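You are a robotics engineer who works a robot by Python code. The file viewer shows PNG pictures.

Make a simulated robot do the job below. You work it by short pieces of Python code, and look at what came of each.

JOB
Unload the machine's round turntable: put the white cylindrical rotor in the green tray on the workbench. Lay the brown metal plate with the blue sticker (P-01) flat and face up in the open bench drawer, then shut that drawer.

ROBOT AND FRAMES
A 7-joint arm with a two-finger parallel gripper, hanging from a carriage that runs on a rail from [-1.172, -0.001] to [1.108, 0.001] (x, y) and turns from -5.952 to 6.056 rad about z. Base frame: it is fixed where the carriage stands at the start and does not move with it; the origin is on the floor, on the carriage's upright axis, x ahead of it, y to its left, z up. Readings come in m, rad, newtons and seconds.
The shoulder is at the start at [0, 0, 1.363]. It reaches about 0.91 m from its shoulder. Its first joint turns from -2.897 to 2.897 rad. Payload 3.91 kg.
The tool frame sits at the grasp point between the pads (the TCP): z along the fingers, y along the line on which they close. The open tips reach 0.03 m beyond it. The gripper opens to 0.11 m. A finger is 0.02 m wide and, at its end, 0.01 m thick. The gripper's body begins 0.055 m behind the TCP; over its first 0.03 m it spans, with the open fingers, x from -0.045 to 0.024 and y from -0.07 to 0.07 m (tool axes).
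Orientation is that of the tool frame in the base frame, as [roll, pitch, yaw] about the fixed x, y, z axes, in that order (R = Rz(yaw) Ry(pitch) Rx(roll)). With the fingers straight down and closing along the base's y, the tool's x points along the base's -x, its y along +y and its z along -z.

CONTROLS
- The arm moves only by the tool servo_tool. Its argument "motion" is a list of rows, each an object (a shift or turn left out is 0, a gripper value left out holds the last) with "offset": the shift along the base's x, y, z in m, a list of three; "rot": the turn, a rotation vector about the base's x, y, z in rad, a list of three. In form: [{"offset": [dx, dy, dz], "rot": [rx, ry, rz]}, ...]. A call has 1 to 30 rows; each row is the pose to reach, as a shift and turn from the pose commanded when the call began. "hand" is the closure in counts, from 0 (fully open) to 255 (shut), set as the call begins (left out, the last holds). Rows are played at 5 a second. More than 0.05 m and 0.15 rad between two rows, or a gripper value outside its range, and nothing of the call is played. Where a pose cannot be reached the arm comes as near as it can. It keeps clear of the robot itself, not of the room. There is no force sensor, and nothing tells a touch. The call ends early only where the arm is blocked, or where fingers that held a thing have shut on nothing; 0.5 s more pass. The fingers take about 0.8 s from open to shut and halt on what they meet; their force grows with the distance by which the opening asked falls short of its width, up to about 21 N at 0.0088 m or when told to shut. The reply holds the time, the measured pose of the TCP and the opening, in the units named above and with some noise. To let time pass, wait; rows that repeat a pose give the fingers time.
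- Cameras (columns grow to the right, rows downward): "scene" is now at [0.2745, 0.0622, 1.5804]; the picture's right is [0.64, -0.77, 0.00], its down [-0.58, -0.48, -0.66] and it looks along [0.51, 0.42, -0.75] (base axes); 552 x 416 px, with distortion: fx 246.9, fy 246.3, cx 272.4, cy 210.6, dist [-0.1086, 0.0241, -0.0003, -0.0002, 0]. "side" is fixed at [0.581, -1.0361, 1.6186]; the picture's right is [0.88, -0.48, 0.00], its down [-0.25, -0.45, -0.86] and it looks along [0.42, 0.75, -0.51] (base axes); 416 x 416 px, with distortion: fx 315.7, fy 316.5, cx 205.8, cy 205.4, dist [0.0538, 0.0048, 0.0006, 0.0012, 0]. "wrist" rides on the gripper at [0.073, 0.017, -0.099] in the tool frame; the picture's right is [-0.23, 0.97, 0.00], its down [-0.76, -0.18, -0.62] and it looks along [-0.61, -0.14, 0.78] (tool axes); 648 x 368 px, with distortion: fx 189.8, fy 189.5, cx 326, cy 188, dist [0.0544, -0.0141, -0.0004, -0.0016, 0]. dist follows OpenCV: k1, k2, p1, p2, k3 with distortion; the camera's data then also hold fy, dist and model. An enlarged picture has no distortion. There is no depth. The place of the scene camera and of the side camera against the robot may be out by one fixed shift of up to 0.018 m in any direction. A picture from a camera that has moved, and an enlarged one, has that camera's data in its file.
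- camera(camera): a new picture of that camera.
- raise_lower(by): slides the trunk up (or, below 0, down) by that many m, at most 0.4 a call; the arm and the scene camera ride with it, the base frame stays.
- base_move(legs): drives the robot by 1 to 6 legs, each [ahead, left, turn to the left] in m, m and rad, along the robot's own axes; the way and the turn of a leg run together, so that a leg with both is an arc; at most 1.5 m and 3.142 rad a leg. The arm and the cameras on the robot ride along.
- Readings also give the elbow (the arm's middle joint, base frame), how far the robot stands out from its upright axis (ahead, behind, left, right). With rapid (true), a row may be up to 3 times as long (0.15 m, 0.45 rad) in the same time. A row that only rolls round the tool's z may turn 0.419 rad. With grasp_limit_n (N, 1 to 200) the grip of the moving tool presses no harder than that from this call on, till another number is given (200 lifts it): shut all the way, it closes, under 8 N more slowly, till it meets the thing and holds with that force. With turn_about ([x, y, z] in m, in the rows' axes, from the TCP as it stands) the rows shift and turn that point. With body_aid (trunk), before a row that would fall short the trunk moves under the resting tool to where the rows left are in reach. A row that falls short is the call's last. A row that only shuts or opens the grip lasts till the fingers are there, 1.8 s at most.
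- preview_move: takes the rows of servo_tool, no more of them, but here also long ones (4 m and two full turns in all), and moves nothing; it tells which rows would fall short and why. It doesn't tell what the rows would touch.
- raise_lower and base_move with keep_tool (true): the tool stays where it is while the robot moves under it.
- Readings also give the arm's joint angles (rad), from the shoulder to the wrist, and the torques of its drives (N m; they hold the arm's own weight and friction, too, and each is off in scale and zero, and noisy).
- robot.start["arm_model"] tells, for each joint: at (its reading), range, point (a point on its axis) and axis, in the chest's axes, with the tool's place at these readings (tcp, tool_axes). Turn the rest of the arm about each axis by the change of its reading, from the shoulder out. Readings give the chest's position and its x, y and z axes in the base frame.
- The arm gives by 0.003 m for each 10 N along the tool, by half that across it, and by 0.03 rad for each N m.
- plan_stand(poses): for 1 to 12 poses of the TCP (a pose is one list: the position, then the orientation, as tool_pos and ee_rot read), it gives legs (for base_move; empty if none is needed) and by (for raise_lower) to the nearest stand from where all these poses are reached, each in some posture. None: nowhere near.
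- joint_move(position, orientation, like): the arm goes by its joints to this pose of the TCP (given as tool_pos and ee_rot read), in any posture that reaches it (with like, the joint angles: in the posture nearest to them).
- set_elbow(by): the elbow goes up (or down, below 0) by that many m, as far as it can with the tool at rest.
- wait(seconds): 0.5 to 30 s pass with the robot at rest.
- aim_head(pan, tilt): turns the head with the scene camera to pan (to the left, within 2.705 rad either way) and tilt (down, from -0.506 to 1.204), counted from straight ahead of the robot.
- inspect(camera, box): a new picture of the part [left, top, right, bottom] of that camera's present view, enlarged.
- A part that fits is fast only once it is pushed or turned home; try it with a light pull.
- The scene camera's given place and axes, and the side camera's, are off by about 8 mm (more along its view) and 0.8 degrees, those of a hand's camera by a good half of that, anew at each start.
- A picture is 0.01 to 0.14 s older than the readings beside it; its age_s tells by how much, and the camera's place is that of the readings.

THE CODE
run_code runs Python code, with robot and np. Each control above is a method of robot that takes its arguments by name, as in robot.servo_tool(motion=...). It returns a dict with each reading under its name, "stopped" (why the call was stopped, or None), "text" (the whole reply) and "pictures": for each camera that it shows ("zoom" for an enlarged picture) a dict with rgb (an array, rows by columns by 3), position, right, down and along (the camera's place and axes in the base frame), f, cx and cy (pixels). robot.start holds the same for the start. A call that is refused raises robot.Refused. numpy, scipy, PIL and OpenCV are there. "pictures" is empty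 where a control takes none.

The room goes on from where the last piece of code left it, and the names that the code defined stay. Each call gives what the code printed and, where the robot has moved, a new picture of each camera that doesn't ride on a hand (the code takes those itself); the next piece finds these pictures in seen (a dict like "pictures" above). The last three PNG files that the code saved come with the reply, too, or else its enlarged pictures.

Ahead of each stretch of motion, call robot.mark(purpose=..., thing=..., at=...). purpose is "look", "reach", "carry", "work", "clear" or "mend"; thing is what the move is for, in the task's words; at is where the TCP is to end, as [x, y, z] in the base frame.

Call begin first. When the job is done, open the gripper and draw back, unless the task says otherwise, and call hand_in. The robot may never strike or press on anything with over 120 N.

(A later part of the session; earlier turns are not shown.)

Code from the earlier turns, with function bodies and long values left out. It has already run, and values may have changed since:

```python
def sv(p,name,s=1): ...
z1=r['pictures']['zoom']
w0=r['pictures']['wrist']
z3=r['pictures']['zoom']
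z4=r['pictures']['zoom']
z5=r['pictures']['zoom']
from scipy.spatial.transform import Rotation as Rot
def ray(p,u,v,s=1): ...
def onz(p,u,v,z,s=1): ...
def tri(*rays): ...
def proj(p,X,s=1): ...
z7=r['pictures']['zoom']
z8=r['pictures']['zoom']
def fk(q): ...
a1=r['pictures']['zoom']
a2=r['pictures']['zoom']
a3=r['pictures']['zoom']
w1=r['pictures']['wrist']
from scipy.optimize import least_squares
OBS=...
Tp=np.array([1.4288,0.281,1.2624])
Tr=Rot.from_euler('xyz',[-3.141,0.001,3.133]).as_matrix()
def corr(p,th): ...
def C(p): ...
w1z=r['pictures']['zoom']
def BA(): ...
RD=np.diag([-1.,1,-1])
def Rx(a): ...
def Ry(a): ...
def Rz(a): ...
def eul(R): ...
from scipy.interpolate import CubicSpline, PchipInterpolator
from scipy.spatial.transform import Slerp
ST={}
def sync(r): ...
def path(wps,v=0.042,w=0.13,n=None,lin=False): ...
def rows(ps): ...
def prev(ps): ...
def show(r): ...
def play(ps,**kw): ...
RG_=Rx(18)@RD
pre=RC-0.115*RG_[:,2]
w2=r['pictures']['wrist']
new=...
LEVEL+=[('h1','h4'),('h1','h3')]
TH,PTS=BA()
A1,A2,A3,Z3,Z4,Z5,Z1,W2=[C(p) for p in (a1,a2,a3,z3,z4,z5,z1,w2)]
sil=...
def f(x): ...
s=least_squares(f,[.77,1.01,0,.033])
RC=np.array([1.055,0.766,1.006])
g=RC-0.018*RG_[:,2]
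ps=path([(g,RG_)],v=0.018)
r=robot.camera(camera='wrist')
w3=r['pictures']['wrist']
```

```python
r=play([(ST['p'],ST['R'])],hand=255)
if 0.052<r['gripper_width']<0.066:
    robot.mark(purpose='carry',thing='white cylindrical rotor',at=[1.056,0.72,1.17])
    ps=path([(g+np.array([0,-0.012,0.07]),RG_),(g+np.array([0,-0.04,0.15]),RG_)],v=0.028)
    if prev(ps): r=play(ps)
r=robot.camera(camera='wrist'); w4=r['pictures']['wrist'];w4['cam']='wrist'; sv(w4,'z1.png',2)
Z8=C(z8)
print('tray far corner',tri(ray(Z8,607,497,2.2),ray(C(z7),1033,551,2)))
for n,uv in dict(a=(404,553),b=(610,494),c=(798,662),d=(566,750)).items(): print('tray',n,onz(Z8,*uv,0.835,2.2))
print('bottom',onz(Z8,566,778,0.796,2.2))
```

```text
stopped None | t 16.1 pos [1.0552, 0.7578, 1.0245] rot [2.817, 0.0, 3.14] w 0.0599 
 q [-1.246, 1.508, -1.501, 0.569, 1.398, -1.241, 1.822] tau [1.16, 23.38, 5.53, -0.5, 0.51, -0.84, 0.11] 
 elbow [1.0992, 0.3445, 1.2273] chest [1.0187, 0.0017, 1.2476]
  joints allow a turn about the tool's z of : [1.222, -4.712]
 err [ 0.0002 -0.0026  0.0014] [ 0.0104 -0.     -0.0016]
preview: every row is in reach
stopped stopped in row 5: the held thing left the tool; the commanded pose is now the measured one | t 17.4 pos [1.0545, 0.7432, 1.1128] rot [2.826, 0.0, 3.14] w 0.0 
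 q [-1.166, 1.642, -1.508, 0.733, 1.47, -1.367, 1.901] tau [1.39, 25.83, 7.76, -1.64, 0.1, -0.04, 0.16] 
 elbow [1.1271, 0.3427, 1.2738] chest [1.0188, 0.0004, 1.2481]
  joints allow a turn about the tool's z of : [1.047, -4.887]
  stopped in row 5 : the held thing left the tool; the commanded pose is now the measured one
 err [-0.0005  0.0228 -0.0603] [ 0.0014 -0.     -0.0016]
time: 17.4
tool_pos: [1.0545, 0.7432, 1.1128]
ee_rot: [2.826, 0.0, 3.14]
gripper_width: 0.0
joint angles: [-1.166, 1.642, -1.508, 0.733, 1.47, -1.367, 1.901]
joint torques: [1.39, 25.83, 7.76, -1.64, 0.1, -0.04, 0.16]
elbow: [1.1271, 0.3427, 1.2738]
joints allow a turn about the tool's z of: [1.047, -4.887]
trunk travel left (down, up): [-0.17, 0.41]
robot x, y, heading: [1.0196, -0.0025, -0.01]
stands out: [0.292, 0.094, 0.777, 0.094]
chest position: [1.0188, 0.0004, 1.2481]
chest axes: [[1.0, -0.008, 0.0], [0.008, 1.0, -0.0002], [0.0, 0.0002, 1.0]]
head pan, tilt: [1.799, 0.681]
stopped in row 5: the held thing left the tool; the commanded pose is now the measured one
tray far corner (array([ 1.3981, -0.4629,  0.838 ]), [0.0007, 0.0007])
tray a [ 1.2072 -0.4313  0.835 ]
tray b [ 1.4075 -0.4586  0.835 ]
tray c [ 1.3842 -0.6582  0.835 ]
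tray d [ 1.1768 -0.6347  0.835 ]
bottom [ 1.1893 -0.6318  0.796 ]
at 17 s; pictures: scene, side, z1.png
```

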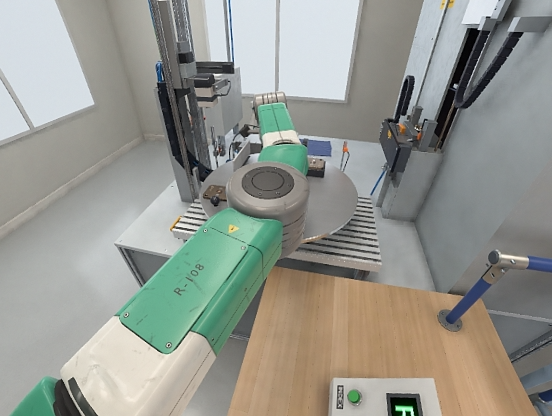

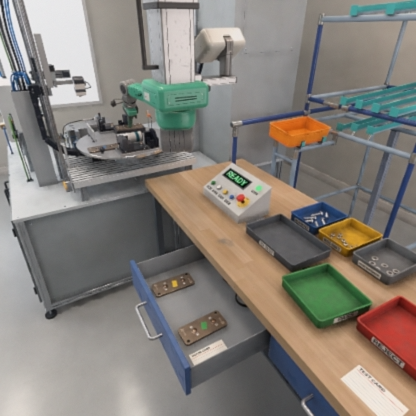

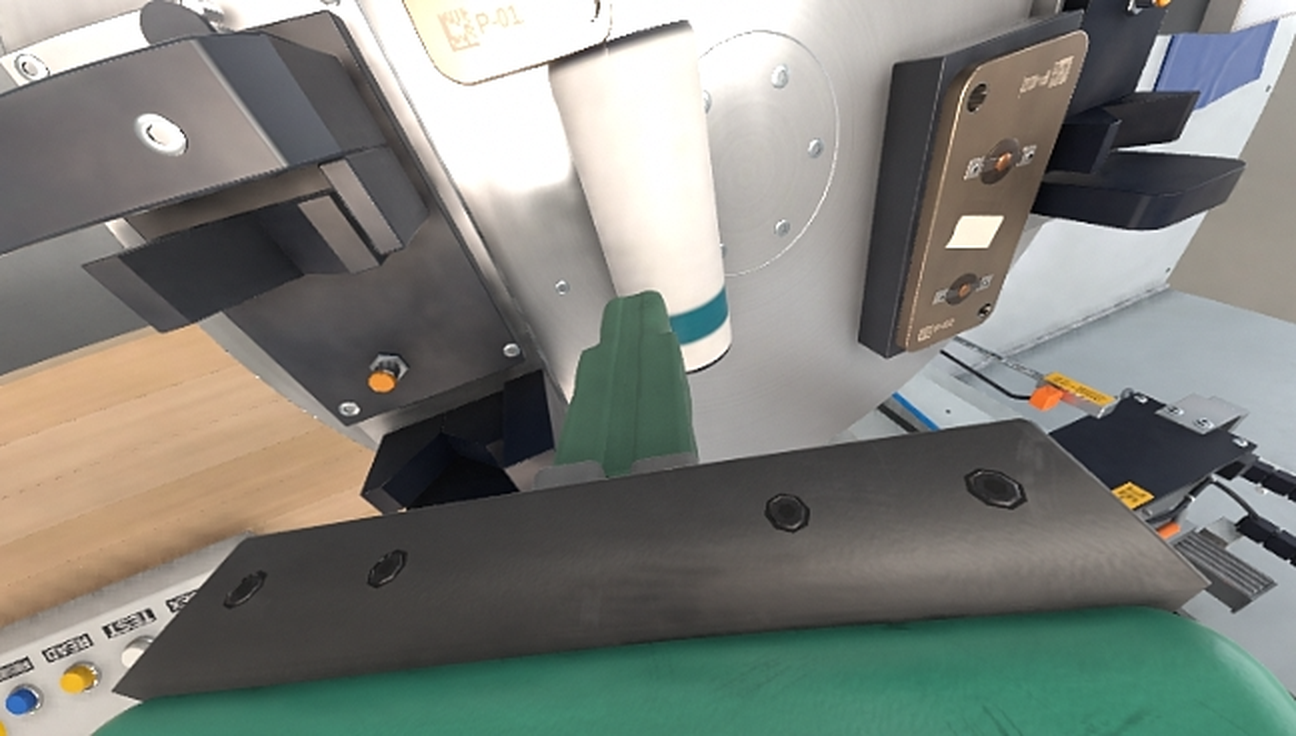

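```python
import time
r=robot.camera(camera='wrist'); w5=r['pictures']['wrist'];w5['cam']='wrist'; sv(w5,'z1.png',2);print(r['text'])
r=robot.inspect(camera='side',box=[92,100,162,170]); z13=r['pictures']['zoom'];z13['cam']='side'; sv(z13,'z2.png',2.2)
def fitrot(sil,rad=0.03,z=None):
    def f(x):
        c=np.array([1.055,x[0],x[1] if z is None else z]);a=np.array([np.cos(x[2]),np.sin(x[2]),0]);out=[]
        for p in sil:
            o,d=ray(*p);n=np.cross(a,d);n/=np.linalg.norm(n);out.append(abs((c-o)@n)-rad)
        return out
    s=least_squares(f,[.775,1.006,0]);return s.x,s.fun.round(4)
W3,W4=C(w3),C(w4)
print(fitrot([(W3,425,105,2),(W3,605,465,2),(W3,712,30,2),(W3,752,410,2)]))
print(fitrot([(W2,526,90,2),(W2,610,322,2),(W2,667,45,2),(W2,708,300,2)]))
print(fitrot([(W4,552,90,2),(W4,611,280,2),(W4,694,40,2),(W4,726,300,2)]))
# body edge in tool frame
for uv in [(240,538),(640,478),(1020,420)]:
    o,d=ray(C(w1),*uv,2);o=Tr.T@(o-Tp);d=Tr.T@d;print(o+d*(0.023-o[0])/d[0])
for n,uv in {'h1':(770,104),'h2':(894,61),'h3':(926,170),'h4':(550,374)}.items(): print(n,onz(W3,*uv,0.976,2))
for n,uv in {'h1':(780,76),'h2':(815,147),'h3':(782,228),'h4':(562,287)}.items(): print(n,onz(W4,*uv,0.976,2),PTS[n])
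print(onz(W4,382,381,PTS['osens'][2],2),PTS['osens'])
```

```text
taken
(array([0.7674, 1.008 , 0.0051]), array([-0.0001,  0.0001, -0.0002,  0.0002]))
(array([0.7672, 1.0037, 0.0088]), array([ 0., -0.,  0., -0.]))
(array([ 0.786 ,  1.0059, -0.0001]), array([-0.0004,  0.0004, -0.0003,  0.0003]))
[ 0.023  -0.0549 -0.0546]
[ 0.023   0.0078 -0.0553]
[ 0.023   0.0535 -0.0548]
h1 [1.0079 0.8328 0.976 ]
h2 [1.0078 0.8791 0.976 ]
h3 [1.0476 0.9016 0.976 ]
h4 [1.0744 0.7292 0.976 ]
h1 [1.0075 0.8764 0.976 ] [1.0088 0.8765 0.976 ]
h2 [1.046 0.899 0.976] [1.0476 0.8998 0.975 ]
h3 [1.0861 0.8767 0.976 ] [1.0868 0.8771 0.9759]
h4 [1.0737 0.7294 0.976 ] [1.0738 0.7293 0.9762]
[1.0721 0.6369 1.0197] [1.0729 0.6366 1.0197]
at 18 s; pictures: z1.png, z2.png
```

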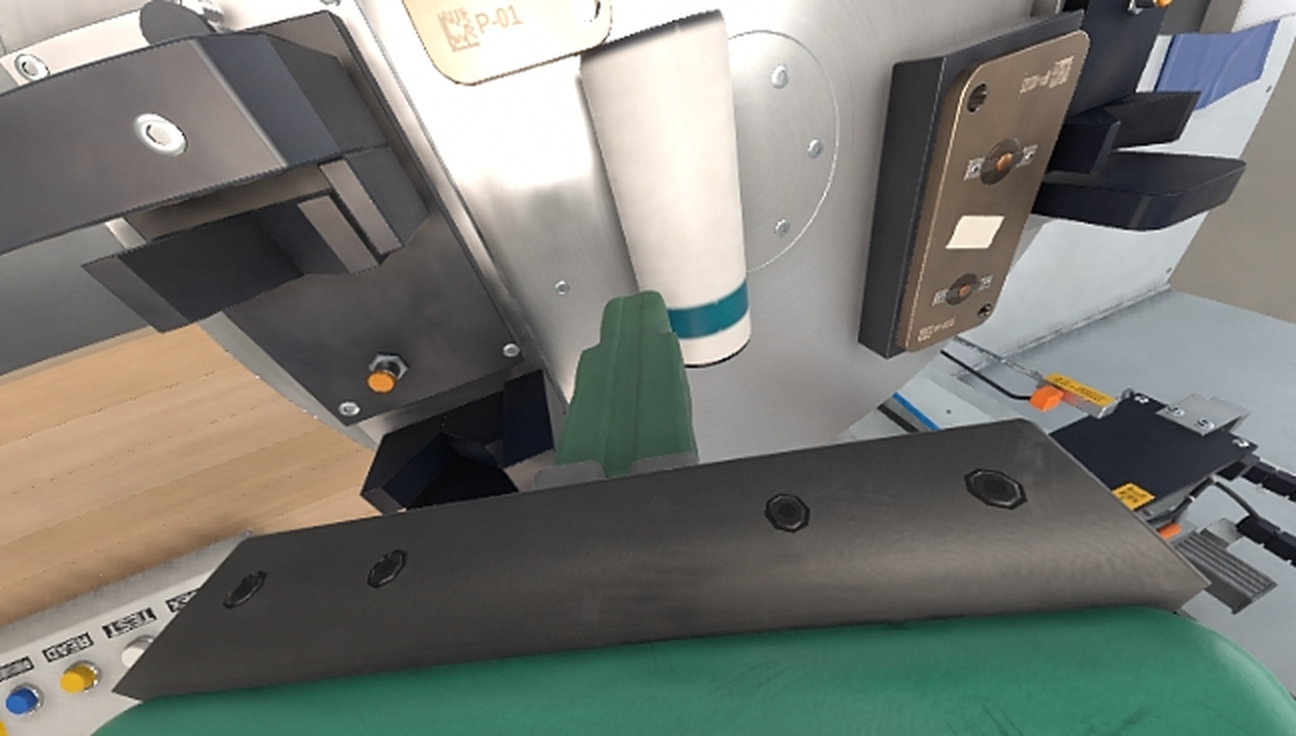

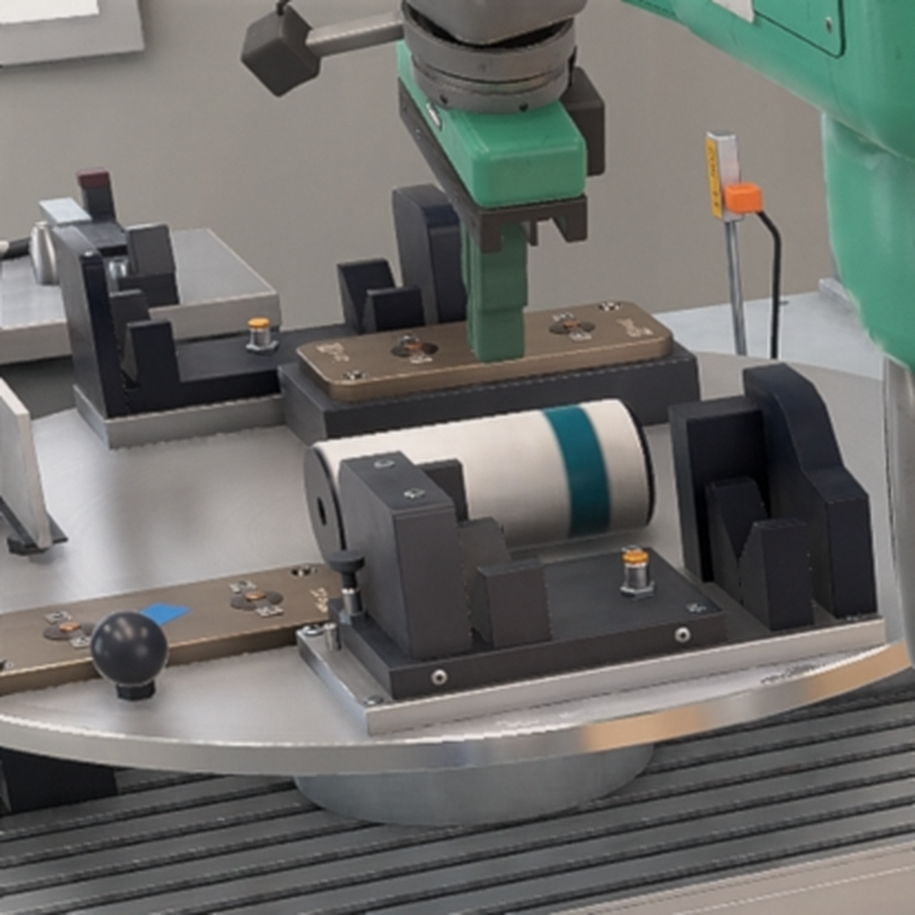

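```python
time.sleep(2)
r=robot.camera(camera='wrist'); w6=r['pictures']['wrist'];w6['cam']='wrist'; sv(w6,'z1.png',2)
r=robot.inspect(camera='wrist',box=[200,0,420,124]); w6z=r['pictures']['zoom'];w6z['cam']='wrist'; sv(w6z,'z2.png',2)
W5=C(w5)
print(fitrot([(W5,583,85,2),(W5,636,280,2),(W5,725,30,2),(W5,748,290,2)]))
print('plate end',onz(W5,500,79,0.986,2),onz(W5,580,52,0.986,2))
print('rotor end',onz(W5,645,32,1.036,2),onz(W5,715,364,1.036,2))
```

```text
(array([0.7992, 1.0072, 0.0067]), array([-0.0004,  0.0004, -0.0004,  0.0004]))
plate end [0.9786 0.7392 0.986 ] [0.9772 0.775  0.986 ]
rotor end [0.9797 0.7886 1.036 ] [1.1235 0.7947 1.036 ]
at 18 s; pictures: z1.png, z2.png
```

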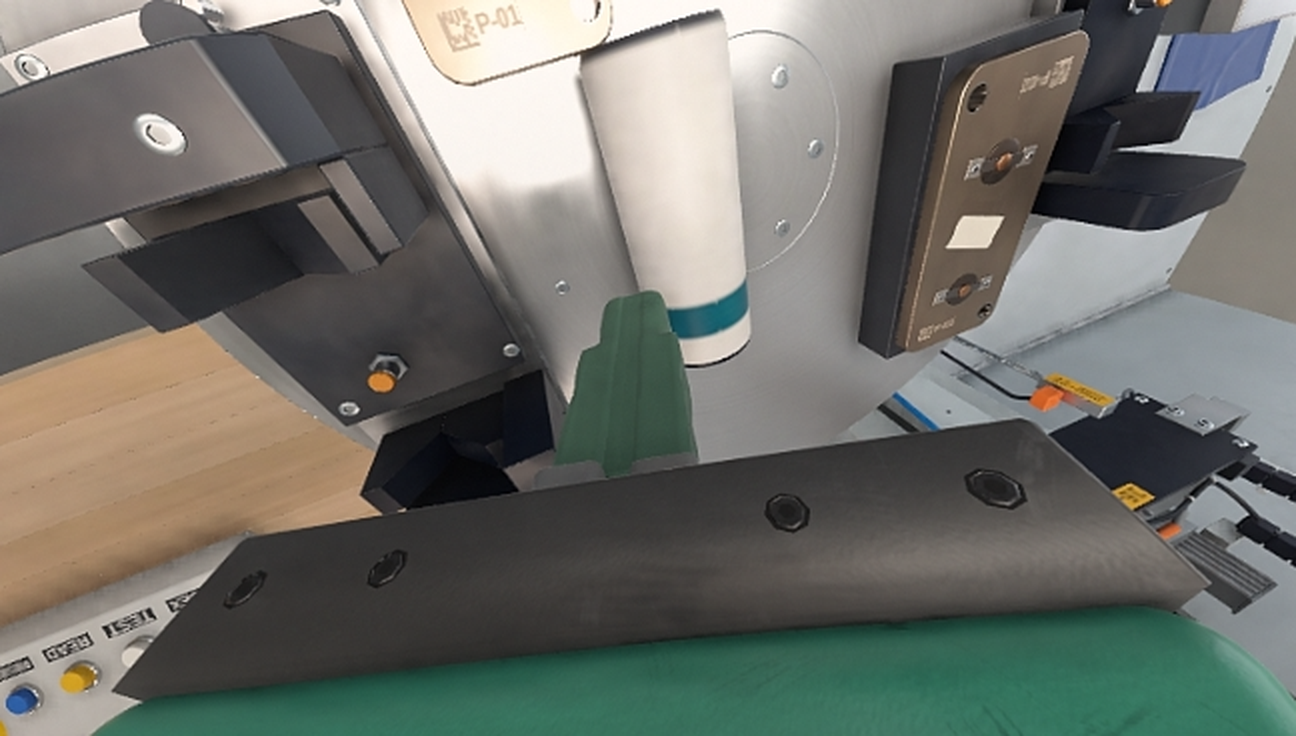

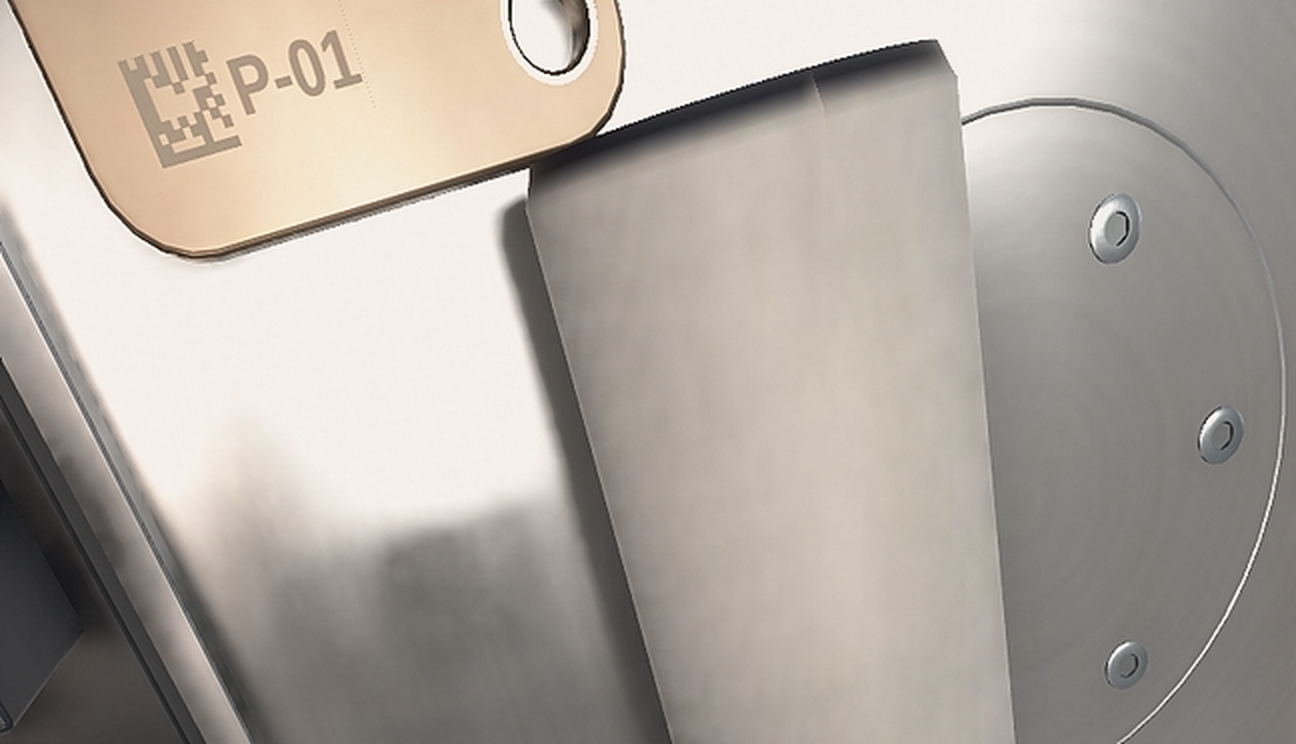

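```python
for p in (w4,w5,w6,w6z): print(p['position'],p['along'])
W6z=C(w6z)
print('rotor end',onz(W6z,533,165,1.006,2),onz(W6z,937,41,1.016,2),'plate',onz(W6z,220,255,0.985,2),onz(W6z,520,163,0.985,2))
print(fitrot([(W6z,528,210,2),(W6z,667,735,2),(W6z,958,90,2),(W6z,1014,735,2)]),fitrot([(W6z,528,210,2),(W6z,667,735,2),(W6z,958,90,2),(W6z,1014,735,2)],z=1.006))
print(ST['R'].T@(w4['position']-ST['p']))
def stroke(y0,y1,b0=-45,th0=35,th1=20,n=9,press=0.0025,x=1.055,zc=1.006,rad=0.03):
    out=[]
    for t in (1-np.cos(np.linspace(0,np.pi,n+1)))/2:
        y=y0+(y1-y0)*t;th=np.radians(th0+(th1-th0)*t);b=np.radians(b0)+(y0-y)/rad
        R=Rx(np.degrees(th))@RD;l=max(0,b-th)*rad;b=min(b,th)
        pr=press*min(1,t/0.25)
        c=np.array([x,y-(rad-pr)*np.sin(b),zc+(rad-pr)*np.cos(b)])
        out.append((c-R@np.array([0,-0.009+l,0.03]),R))
    return out
sk=stroke(0.799,0.751)
for p,R in sk: print(p,np.linalg.norm(p-0.205*R[:,2]-[1.0192,0.0005,1.2475]))
```

```text
[0.9802 0.7272 1.2114] [ 0.608   0.1076 -0.7866]
[0.9803 0.7275 1.2115] [ 0.6077  0.1071 -0.7869]
[0.9803 0.7275 1.2115] [ 0.6077  0.1071 -0.7869]
[0.9803 0.7275 1.2115] [ 0.6077  0.1071 -0.7869]
rotor end [0.9791 0.7716 1.006 ] [0.9788 0.8261 1.016 ] plate [0.9781 0.7283 0.985 ] [0.9774 0.7738 0.985 ]
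(array([ 0.799 ,  1.0079, -0.0032]), array([-0.0002,  0.0002, -0.0002,  0.0002])) (array([ 0.7997,  1.0653, -0.0026]), array([0.    , 0.0005, 0.0001, 0.0005]))
[ 0.0743  0.0153 -0.0987]
[1.055  0.8104 1.0569] 0.6935892143158979
[1.055  0.8079 1.0578] 0.6924021646618951
[1.055  0.8007 1.0598] 0.6889375096102913
[1.055  0.7895 1.0618] 0.6836384147720747
[1.055  0.776  1.0639] 0.6777012072568686
[1.055  0.7615 1.0641] 0.6714128095075057
[1.055  0.7481 1.0623] 0.6659816520038097
[1.055  0.7368 1.06  ] 0.6612558100338705
[1.055  0.7293 1.0587] 0.6581303838314715
[1.055  0.7267 1.0583] 0.6570383459926701
at 18 s; pictures: none, as the robot has not moved
```

```python
sk=stroke(0.799,0.751,n=11,press=0.0022)
robot.mark(purpose='mend',thing='white cylindrical rotor',at=[float(x) for x in sk[-1][0]])
ps=path([([1.055,0.803,1.082],Rx(33)@RD),(sk[0][0],sk[0][1])],v=0.025,w=0.09)+sk[1:]
if prev(ps): r=play(ps)
def wpic(name='z1.png',box=None):
    r=robot.camera(camera='wrist') if box is None else robot.inspect(camera='wrist',box=box)
    p=list(r['pictures'].values())[0];p['cam']='wrist';sv(p,name,2);return p
def spic(box,name='z2.png',cam='side',s=2.2):
    p=robot.inspect(camera=cam,box=box)['pictures']['zoom'];p['cam']=cam;sv(p,name,s);return p
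time.sleep(0.5)
w7=wpic();z14=spic([92,100,162,170])
```

```text
preview: every row is in reach
stopped None | t 21.8 pos [1.0557, 0.7275, 1.0639] rot [2.784, 0.0, 3.14] w 0.0 
 q [-1.049, 1.566, -1.536, 0.967, 1.389, -1.274, 2.03] tau [-0.35, 16.65, 5.7, -0.49, 0.82, -0.19, 0.19] 
 elbow [1.1671, 0.3231, 1.2479] chest [1.0207, 0.0014, 1.249]
  joints allow a turn about the tool's z of : [1.047, -4.887]
 err [0.0007 0.0009 0.0053] [ 0.0085 -0.     -0.0016]
at 22 s; pictures: scene, side, z1.png, z2.png
```

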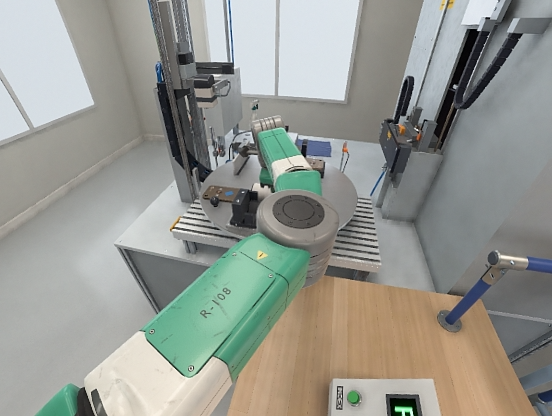

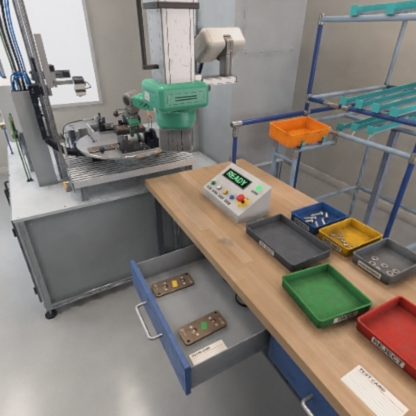

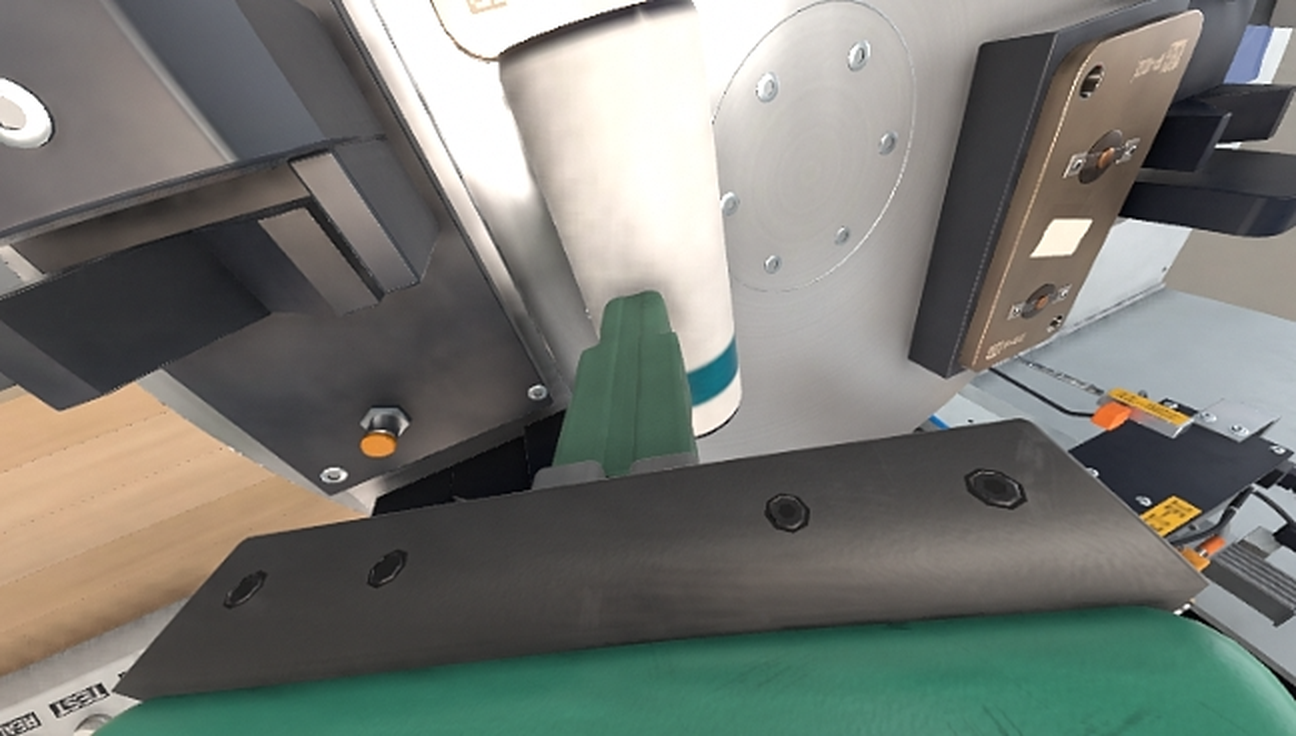

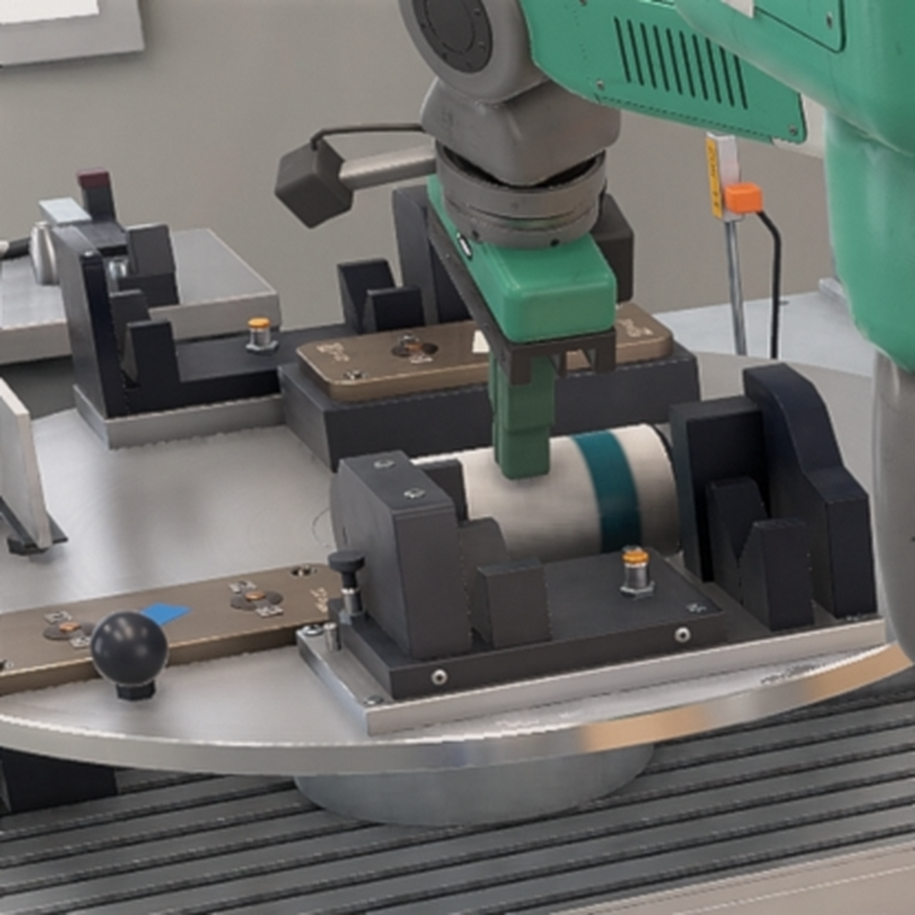

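```python
W7=C(w7)
s7=[(W7,501,75,2),(W7,580,300,2),(W7,696,15,2),(W7,736,340,2)]
print(fitrot(s7),fitrot(s7,rad=0.031))
OBS['osens'].append((w7,378,444,2));OBS['scr3'].append((w7,333,474,2));OBS['h1'].append((w7,859,53,2));OBS['h2'].append((w7,887,142,2));OBS['h3'].append((w7,842,236,2));OBS['wst'].append((w7,1062,238,2))
OBS['h1'].append((w3,894,61,2));OBS['h2'].append((w3,926,170,2));OBS['h3'].append((w3,864,280,2));OBS['h4'].append((w3,550,374,2));OBS['wst'].append((w3,1148,289,2))
OBS['h1'].append((w6z,1115,228,2));OBS['h2'].append((w6z,1220,434,2));OBS['h3'].append((w6z,1126,663,2));OBS['h4'].append((w6,562,287,2));OBS['osens'].append((w6,382,381,2))
OBS['h0']=[(w2,715,89,2),(w3,770,104,2),(w7,767,87,2)]
TH,PTS=BA()
for n in ('osens','scr1','scr2','holeL','holeR','knob','h0','h1','h2','h3','h4','bc1','card','gst'): print(n,PTS[n])
w7z=wpic(box=[180,0,440,146])
```

```text
(array([ 0.7553,  1.0079, -0.0035]), array([-0.0012,  0.0011, -0.0009,  0.0008])) (array([ 0.7566,  1.0031, -0.0035]), array([-0.0012,  0.0011, -0.0009,  0.0008]))
cost 22.10296218705293 [ 0.0015  0.0019  0.0018  0.0074 -0.0037 -0.0015  0.0006  0.0024  0.0004
  0.0061  0.0076 -0.0035  0.0052 -0.0011  0.0143  0.0081  0.0035  0.0034
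 -0.0109 -0.0065 -0.007 ]
[]
sd first pt [0.0008 0.0008 0.0012]
osens [1.072  0.6371 1.0203]
scr1 [0.9771 0.6166 1.0686]
scr2 [0.9777 0.6628 1.0688]
holeL [0.8176 0.7252 0.9872]
holeR [0.9635 0.7829 0.9874]
knob [0.867  0.6893 0.9982]
h0 [1.0071 0.828  0.9837]
h1 [1.0075 0.8763 0.9784]
h2 [1.0463 0.898  0.9788]
h3 [1.0856 0.8762 0.9783]
h4 [1.073  0.7295 0.9781]
bc1 [1.067  0.6264 0.7964]
card [ 0.9731 -0.4228  0.6366]
gst [ 0.9414 -0.3495  0.6473]
at 22 s; pictures: z1.png
```

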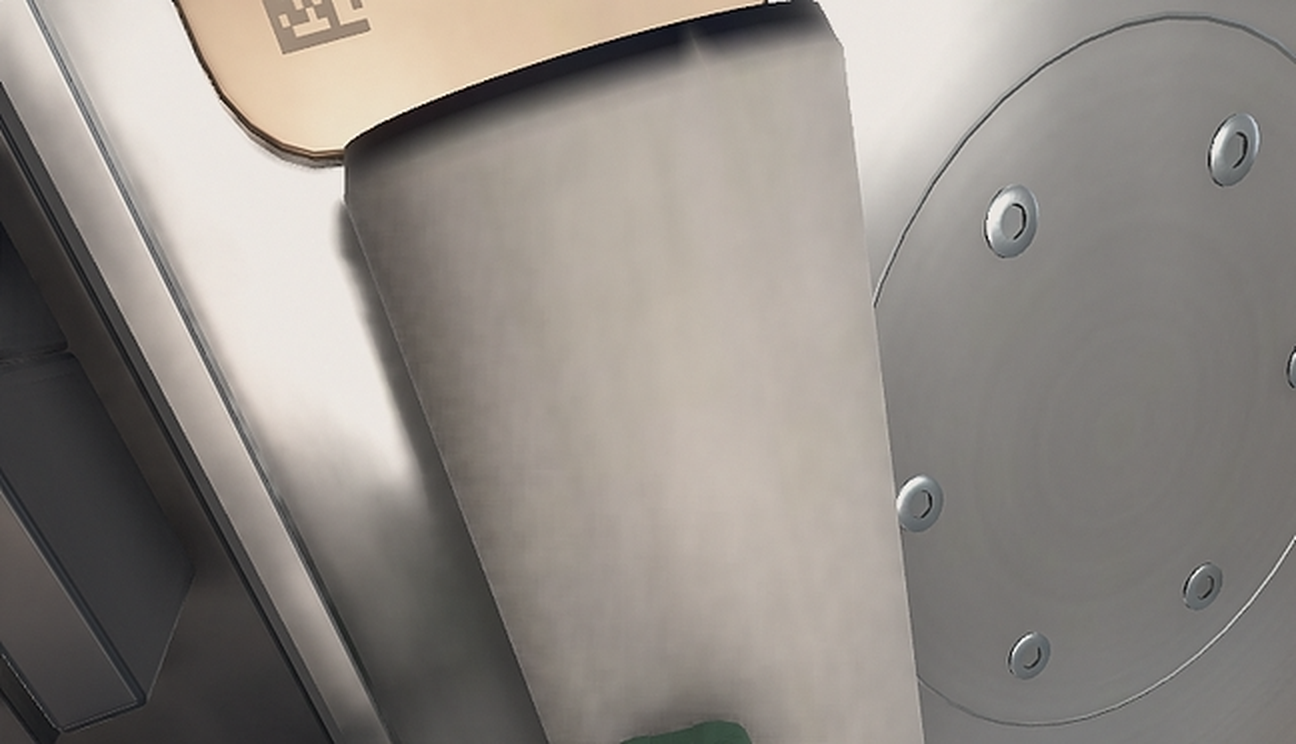

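```python
W7z=C(w7z);W7=C(w7);W3=C(w3)
s7=[(W7z,346,200,2),(W7z,548,738,2),(W7z,844,55,2),(W7z,921,735,2)]
print(fitrot(s7),fitrot(s7,rad=0.031))
print('black base edge',onz(W7z,0,150,1.003,2),onz(W7z,325,738,1.003,2),'silver',onz(W7z,0,85,0.988,2),onz(W7z,360,738,0.988,2))
print('ends',onz(W7z,346,148,1.008,2),onz(W7z,817,2,1.016,2),onz(W7,700,436,1.036,2))
A2=C(a2)
for uv in [(340,262),(843,240),(836,320)]: print(onz(A2,*uv,1.008,2))
o,d=ray(A2,833,280,2);print([o+d*(z-o[2])/d[2] for z in (1.02,1.025,1.03)])
print(ST['p'],ST['R'].T@(w7['position']-np.array(ST['r']['tool_pos'])))
```

```text
(array([ 0.7558,  1.0076, -0.0037]), array([ 0., -0.,  0., -0.])) (array([ 0.7572,  1.0028, -0.0037]), array([ 0., -0.,  0., -0.]))
black base edge [0.9711 0.6941 1.003 ] [1.0413 0.6951 1.003 ] silver [0.964  0.6953 0.988 ] [1.0483 0.698  0.988 ]
ends [0.9786 0.728  1.008 ] [0.978 0.783 1.016] [1.1233 0.7517 1.036 ]
[0.9767 0.7576 1.008 ]
[1.1259 0.8026 1.008 ]
[1.1291 0.7647 1.008 ]
[array([1.1268, 0.7687, 1.02  ]), array([1.1273, 0.7628, 1.025 ]), array([1.1279, 0.7569, 1.03  ])]
[1.055  0.7266 1.0586] [ 0.0742  0.0164 -0.0993]
at 22 s; pictures: none, as the robot has not moved
```

```python
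for uv in [(977,133),(1020,121),(1045,121),(1060,128),(1125,195),(1140,203),(1195,203),(1296,290)]:
    o,d=ray(C(w1z),*uv,2);o=Tr.T@(o-Tp);d=Tr.T@d;print(o+d*(0.0096-o[0])/d[0])
for uv in [(1035,401),(1055,399),(1118,450),(1190,540)]:
    o,d=ray(C(w1),*uv,2);o=Tr.T@(o-Tp);d=Tr.T@d;print(o+d*(0.0096-o[0])/d[0])
```

```text
[0.0096 0.0551 0.0298]
[0.0096 0.061  0.0306]
[0.0096 0.0636 0.0289]
[0.0096 0.0644 0.0259]
[0.0096 0.0639 0.0057]
[0.0096 0.0645 0.0034]
[0.0096 0.0691 0.0011]
[ 0.0096  0.0691 -0.0172]
[ 0.0096  0.0688 -0.0411]
[ 0.0096  0.0714 -0.0413]
[ 0.0096  0.0712 -0.0517]
[ 0.0096  0.0679 -0.0642]
at 22 s; pictures: none, as the robot has not moved
```

```python
p0=ST['p'].copy();R0=ST['R']
robot.mark(purpose='mend',thing='white cylindrical rotor',at=[1.053,0.735,1.073])
ps=[(p0+np.array([0,-0.004,0.0005]),R0),(p0+np.array([0,-0.009,0.0005]),R0),(p0+np.array([0,-0.0115,0.0005]),R0),(p0+np.array([0,-0.0115,0.004]),R0),(p0+np.array([0,-0.0115,0.013]),R0)]
r=play(ps)
RG_=Rx(13.5)@RD;RC=np.array([1.053,0.750,1.008])
r=play(path([(RC-0.068*RG_[:,2],RG_)],v=0.012,w=0.06),hand=93)
time.sleep(0.5)
w8=wpic('z2.png');w8z=wpic(box=[180,0,440,146])
```

```text
stopped None | t 23.9 pos [1.0548, 0.7134, 1.0729] rot [2.791, -0.002, -3.14] w 0.0 
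 q [-1.009, 1.578, -1.538, 1.049, 1.398, -1.292, 2.07] tau [1.59, 24.91, 9.36, -1.21, -0.1, -0.02, 0.18] 
 elbow [1.1813, 0.3209, 1.2554] chest [1.0184, 0.0002, 1.2509]
  joints allow a turn about the tool's z of : [0.873, -5.061]
 err [-0.0002 -0.0017  0.0013] [0.0015 0.002  0.0016]
stopped None | t 24.9 pos [1.0515, 0.7307, 1.0739] rot [2.904, -0.003, -3.141] w 0.0695 
 q [-1.192, 1.587, -1.515, 0.688, 1.468, -1.391, 1.874] tau [1.55, 26.93, 6.79, -0.98, 0.02, 0.02, 0.22] 
 elbow [1.1166, 0.3428, 1.2589] chest [1.0185, 0.0001, 1.2509]
  joints allow a turn about the tool's z of : [1.047, -4.887]
 err [-0.0015 -0.0034 -0.0002] [0.002  0.003  0.0006]
at 25 s; pictures: scene, side, z2.png, z1.png
```

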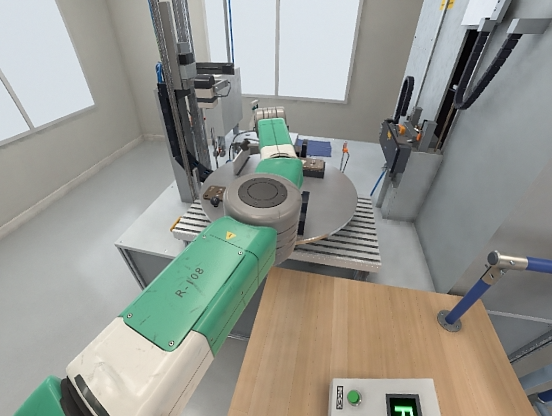

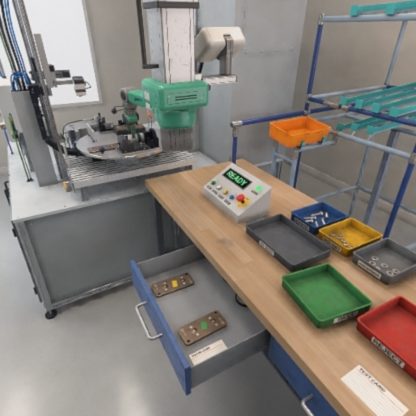

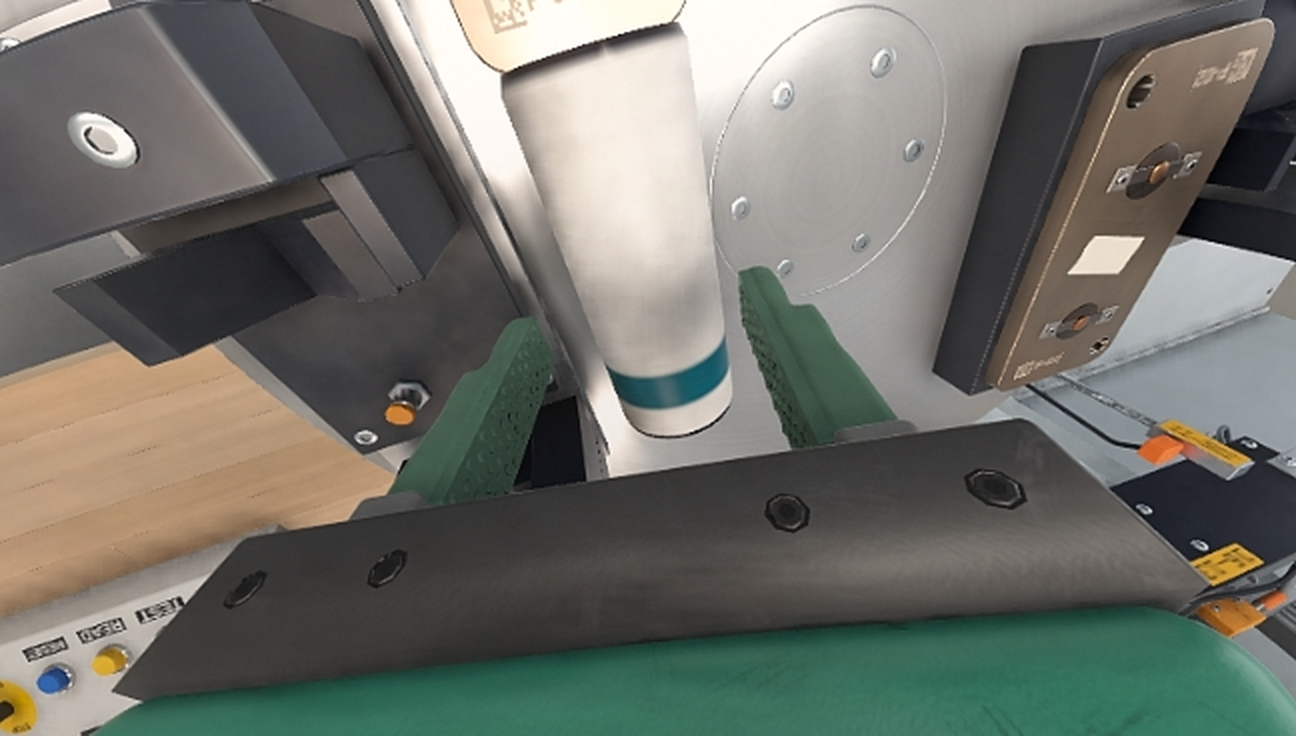

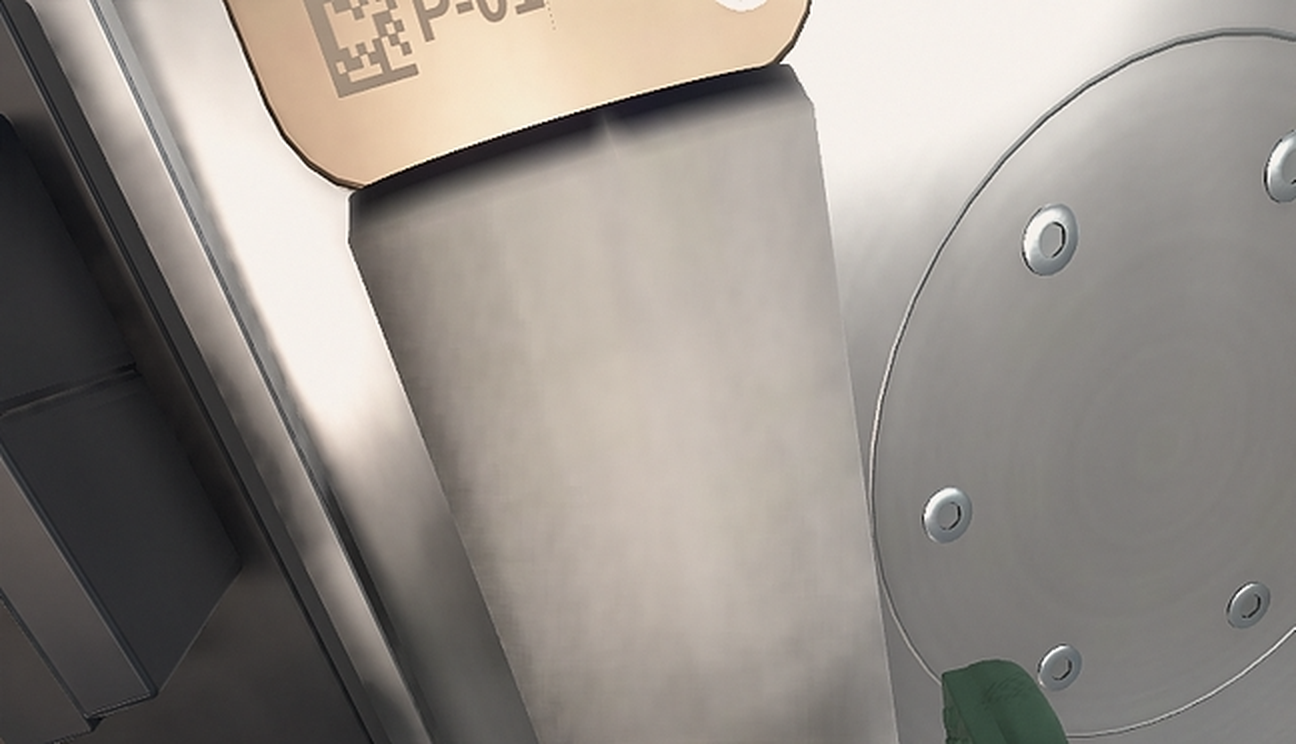

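```python
# tool pose belonging to a wrist picture
Rcw=np.mean([R_.T@np.stack([p['right'],p['down'],p['along']],1) for p,R_ in [(w1,Tr),(w0,Rot.from_euler('xyz',robot.start['ee_rot']).as_matrix())]],0)
Rcw=Rot.from_matrix(Rcw).as_matrix();Pcw=Tr.T@(w1['position']-Tp)
def toolof(p):
    R=np.stack([p['right'],p['down'],p['along']],1)@Rcw.T;return p['position']-R@Pcw,R
W8z=C(w8z)
x,e=fitrot([(W8z,349,245,2),(W8z,537,738,2),(W8z,815,112,2),(W8z,898,738,2)]);print(x,e)
tp,tR=toolof(w8z);print(tp,eul(tR),ST['p'],tR.T@(np.array([1.053,x[0],x[1]])-tp))
print('ends',onz(W8z,351,195,1.008,2),onz(W8z,789,65,1.014,2))
print('black base edge',onz(W8z,0,115,1.003,2),onz(W8z,313,738,1.003,2))
```

```text
[ 0.7519  1.0085 -0.001 ] [-0.  0. -0.  0.]
[1.0527 0.7342 1.0743] [ 2.9056 -0.0007 -3.1397] [1.053  0.7341 1.0741] [-0.0004  0.0018  0.0681]
ends [0.98   0.7243 1.008 ] [0.98   0.7793 1.014 ]
black base edge [0.9643 0.6896 1.003 ] [1.0437 0.6873 1.003 ]
at 25 s; pictures: none, as the robot has not moved
```

```python
RG_=Rx(14.5)@RD;RC=np.array([1.054,0.752,1.0083])
g=RC-0.011*RG_[:,2]
robot.mark(purpose='mend',thing='white cylindrical rotor',at=[float(x) for x in g])
ps=path([(g,RG_)],v=0.014)
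if prev(ps):
    r=play(ps)
    w9=wpic('z1.png');print(toolof(w9)[0])
    if not r['stopped'] and r['joint torques'][1]>20:
        r=play([(ST['p'],ST['R'])],hand=255)
        w10=wpic('z1.png',box=[180,0,440,220]);print(toolof(w10)[0])
        robot.mark(purpose='carry',thing='white cylindrical rotor',at=[float(x) for x in g+[0,0,0.01]])
        r=play([(g+np.array([0,0,dz]),RG_) for dz in (0.002,0.0045,0.007,0.010)])
        w11=wpic('z2.png',box=[180,0,440,220]);print(toolof(w11)[0])
        z15=spic([92,100,162,170],'z3.png')
```

```text
preview: every row is in reach
stopped None | t 26.5 pos [1.0533, 0.7493, 1.0202] rot [2.891, 0.0, -3.14] w 0.0696 
 q [-1.3, 1.508, -1.501, 0.468, 1.431, -1.3, 1.766] tau [1.82, 23.11, 4.46, -1.2, -0.01, 0.14, 0.2] 
 elbow [1.0797, 0.354, 1.2302] chest [1.0184, 0.0004, 1.2511]
  joints allow a turn about the tool's z of : [1.222, -4.712]
 err [-0.0007  0.0001  0.0013] [-0.0025 -0.      0.0016]
[1.0524 0.7497 1.0203]
stopped None | t 27.5 pos [1.0546, 0.748, 1.0188] rot [2.891, 0.0, -3.14] w 0.0598 
 q [-1.299, 1.506, -1.499, 0.471, 1.429, -1.3, 1.768] tau [1.09, 25.48, 5.03, -0.91, 0.08, 0.98, 0.19] 
 elbow [1.0821, 0.3529, 1.2288] chest [1.0185, -0.0002, 1.2509]
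  joints allow a turn about the tool's z of : [1.222, -4.712]
 err [ 0.0006 -0.0012 -0.0001] [-0.0025 -0.      0.0016]
[1.0525 0.749  1.0192]
stopped None | t 28.8 pos [1.0547, 0.7453, 1.0203] rot [2.894, 0.0, 3.141] w 0.0596 
 q [-1.293, 1.508, -1.494, 0.482, 1.424, -1.306, 1.773] tau [1.36, 42.72, 9.36, 0.16, -0.03, 0.71, 0.23] 
 elbow [1.0823, 0.3519, 1.2342] chest [1.0197, -0.0004, 1.25]
  joints allow a turn about the tool's z of : [1.222, -4.712]
 err [ 0.0007 -0.0039 -0.0086] [-0.0055  0.     -0.0006]
[1.0523 0.7473 1.0203]
at 29 s; pictures: scene, side, z1.png, z2.png, z3.png
```

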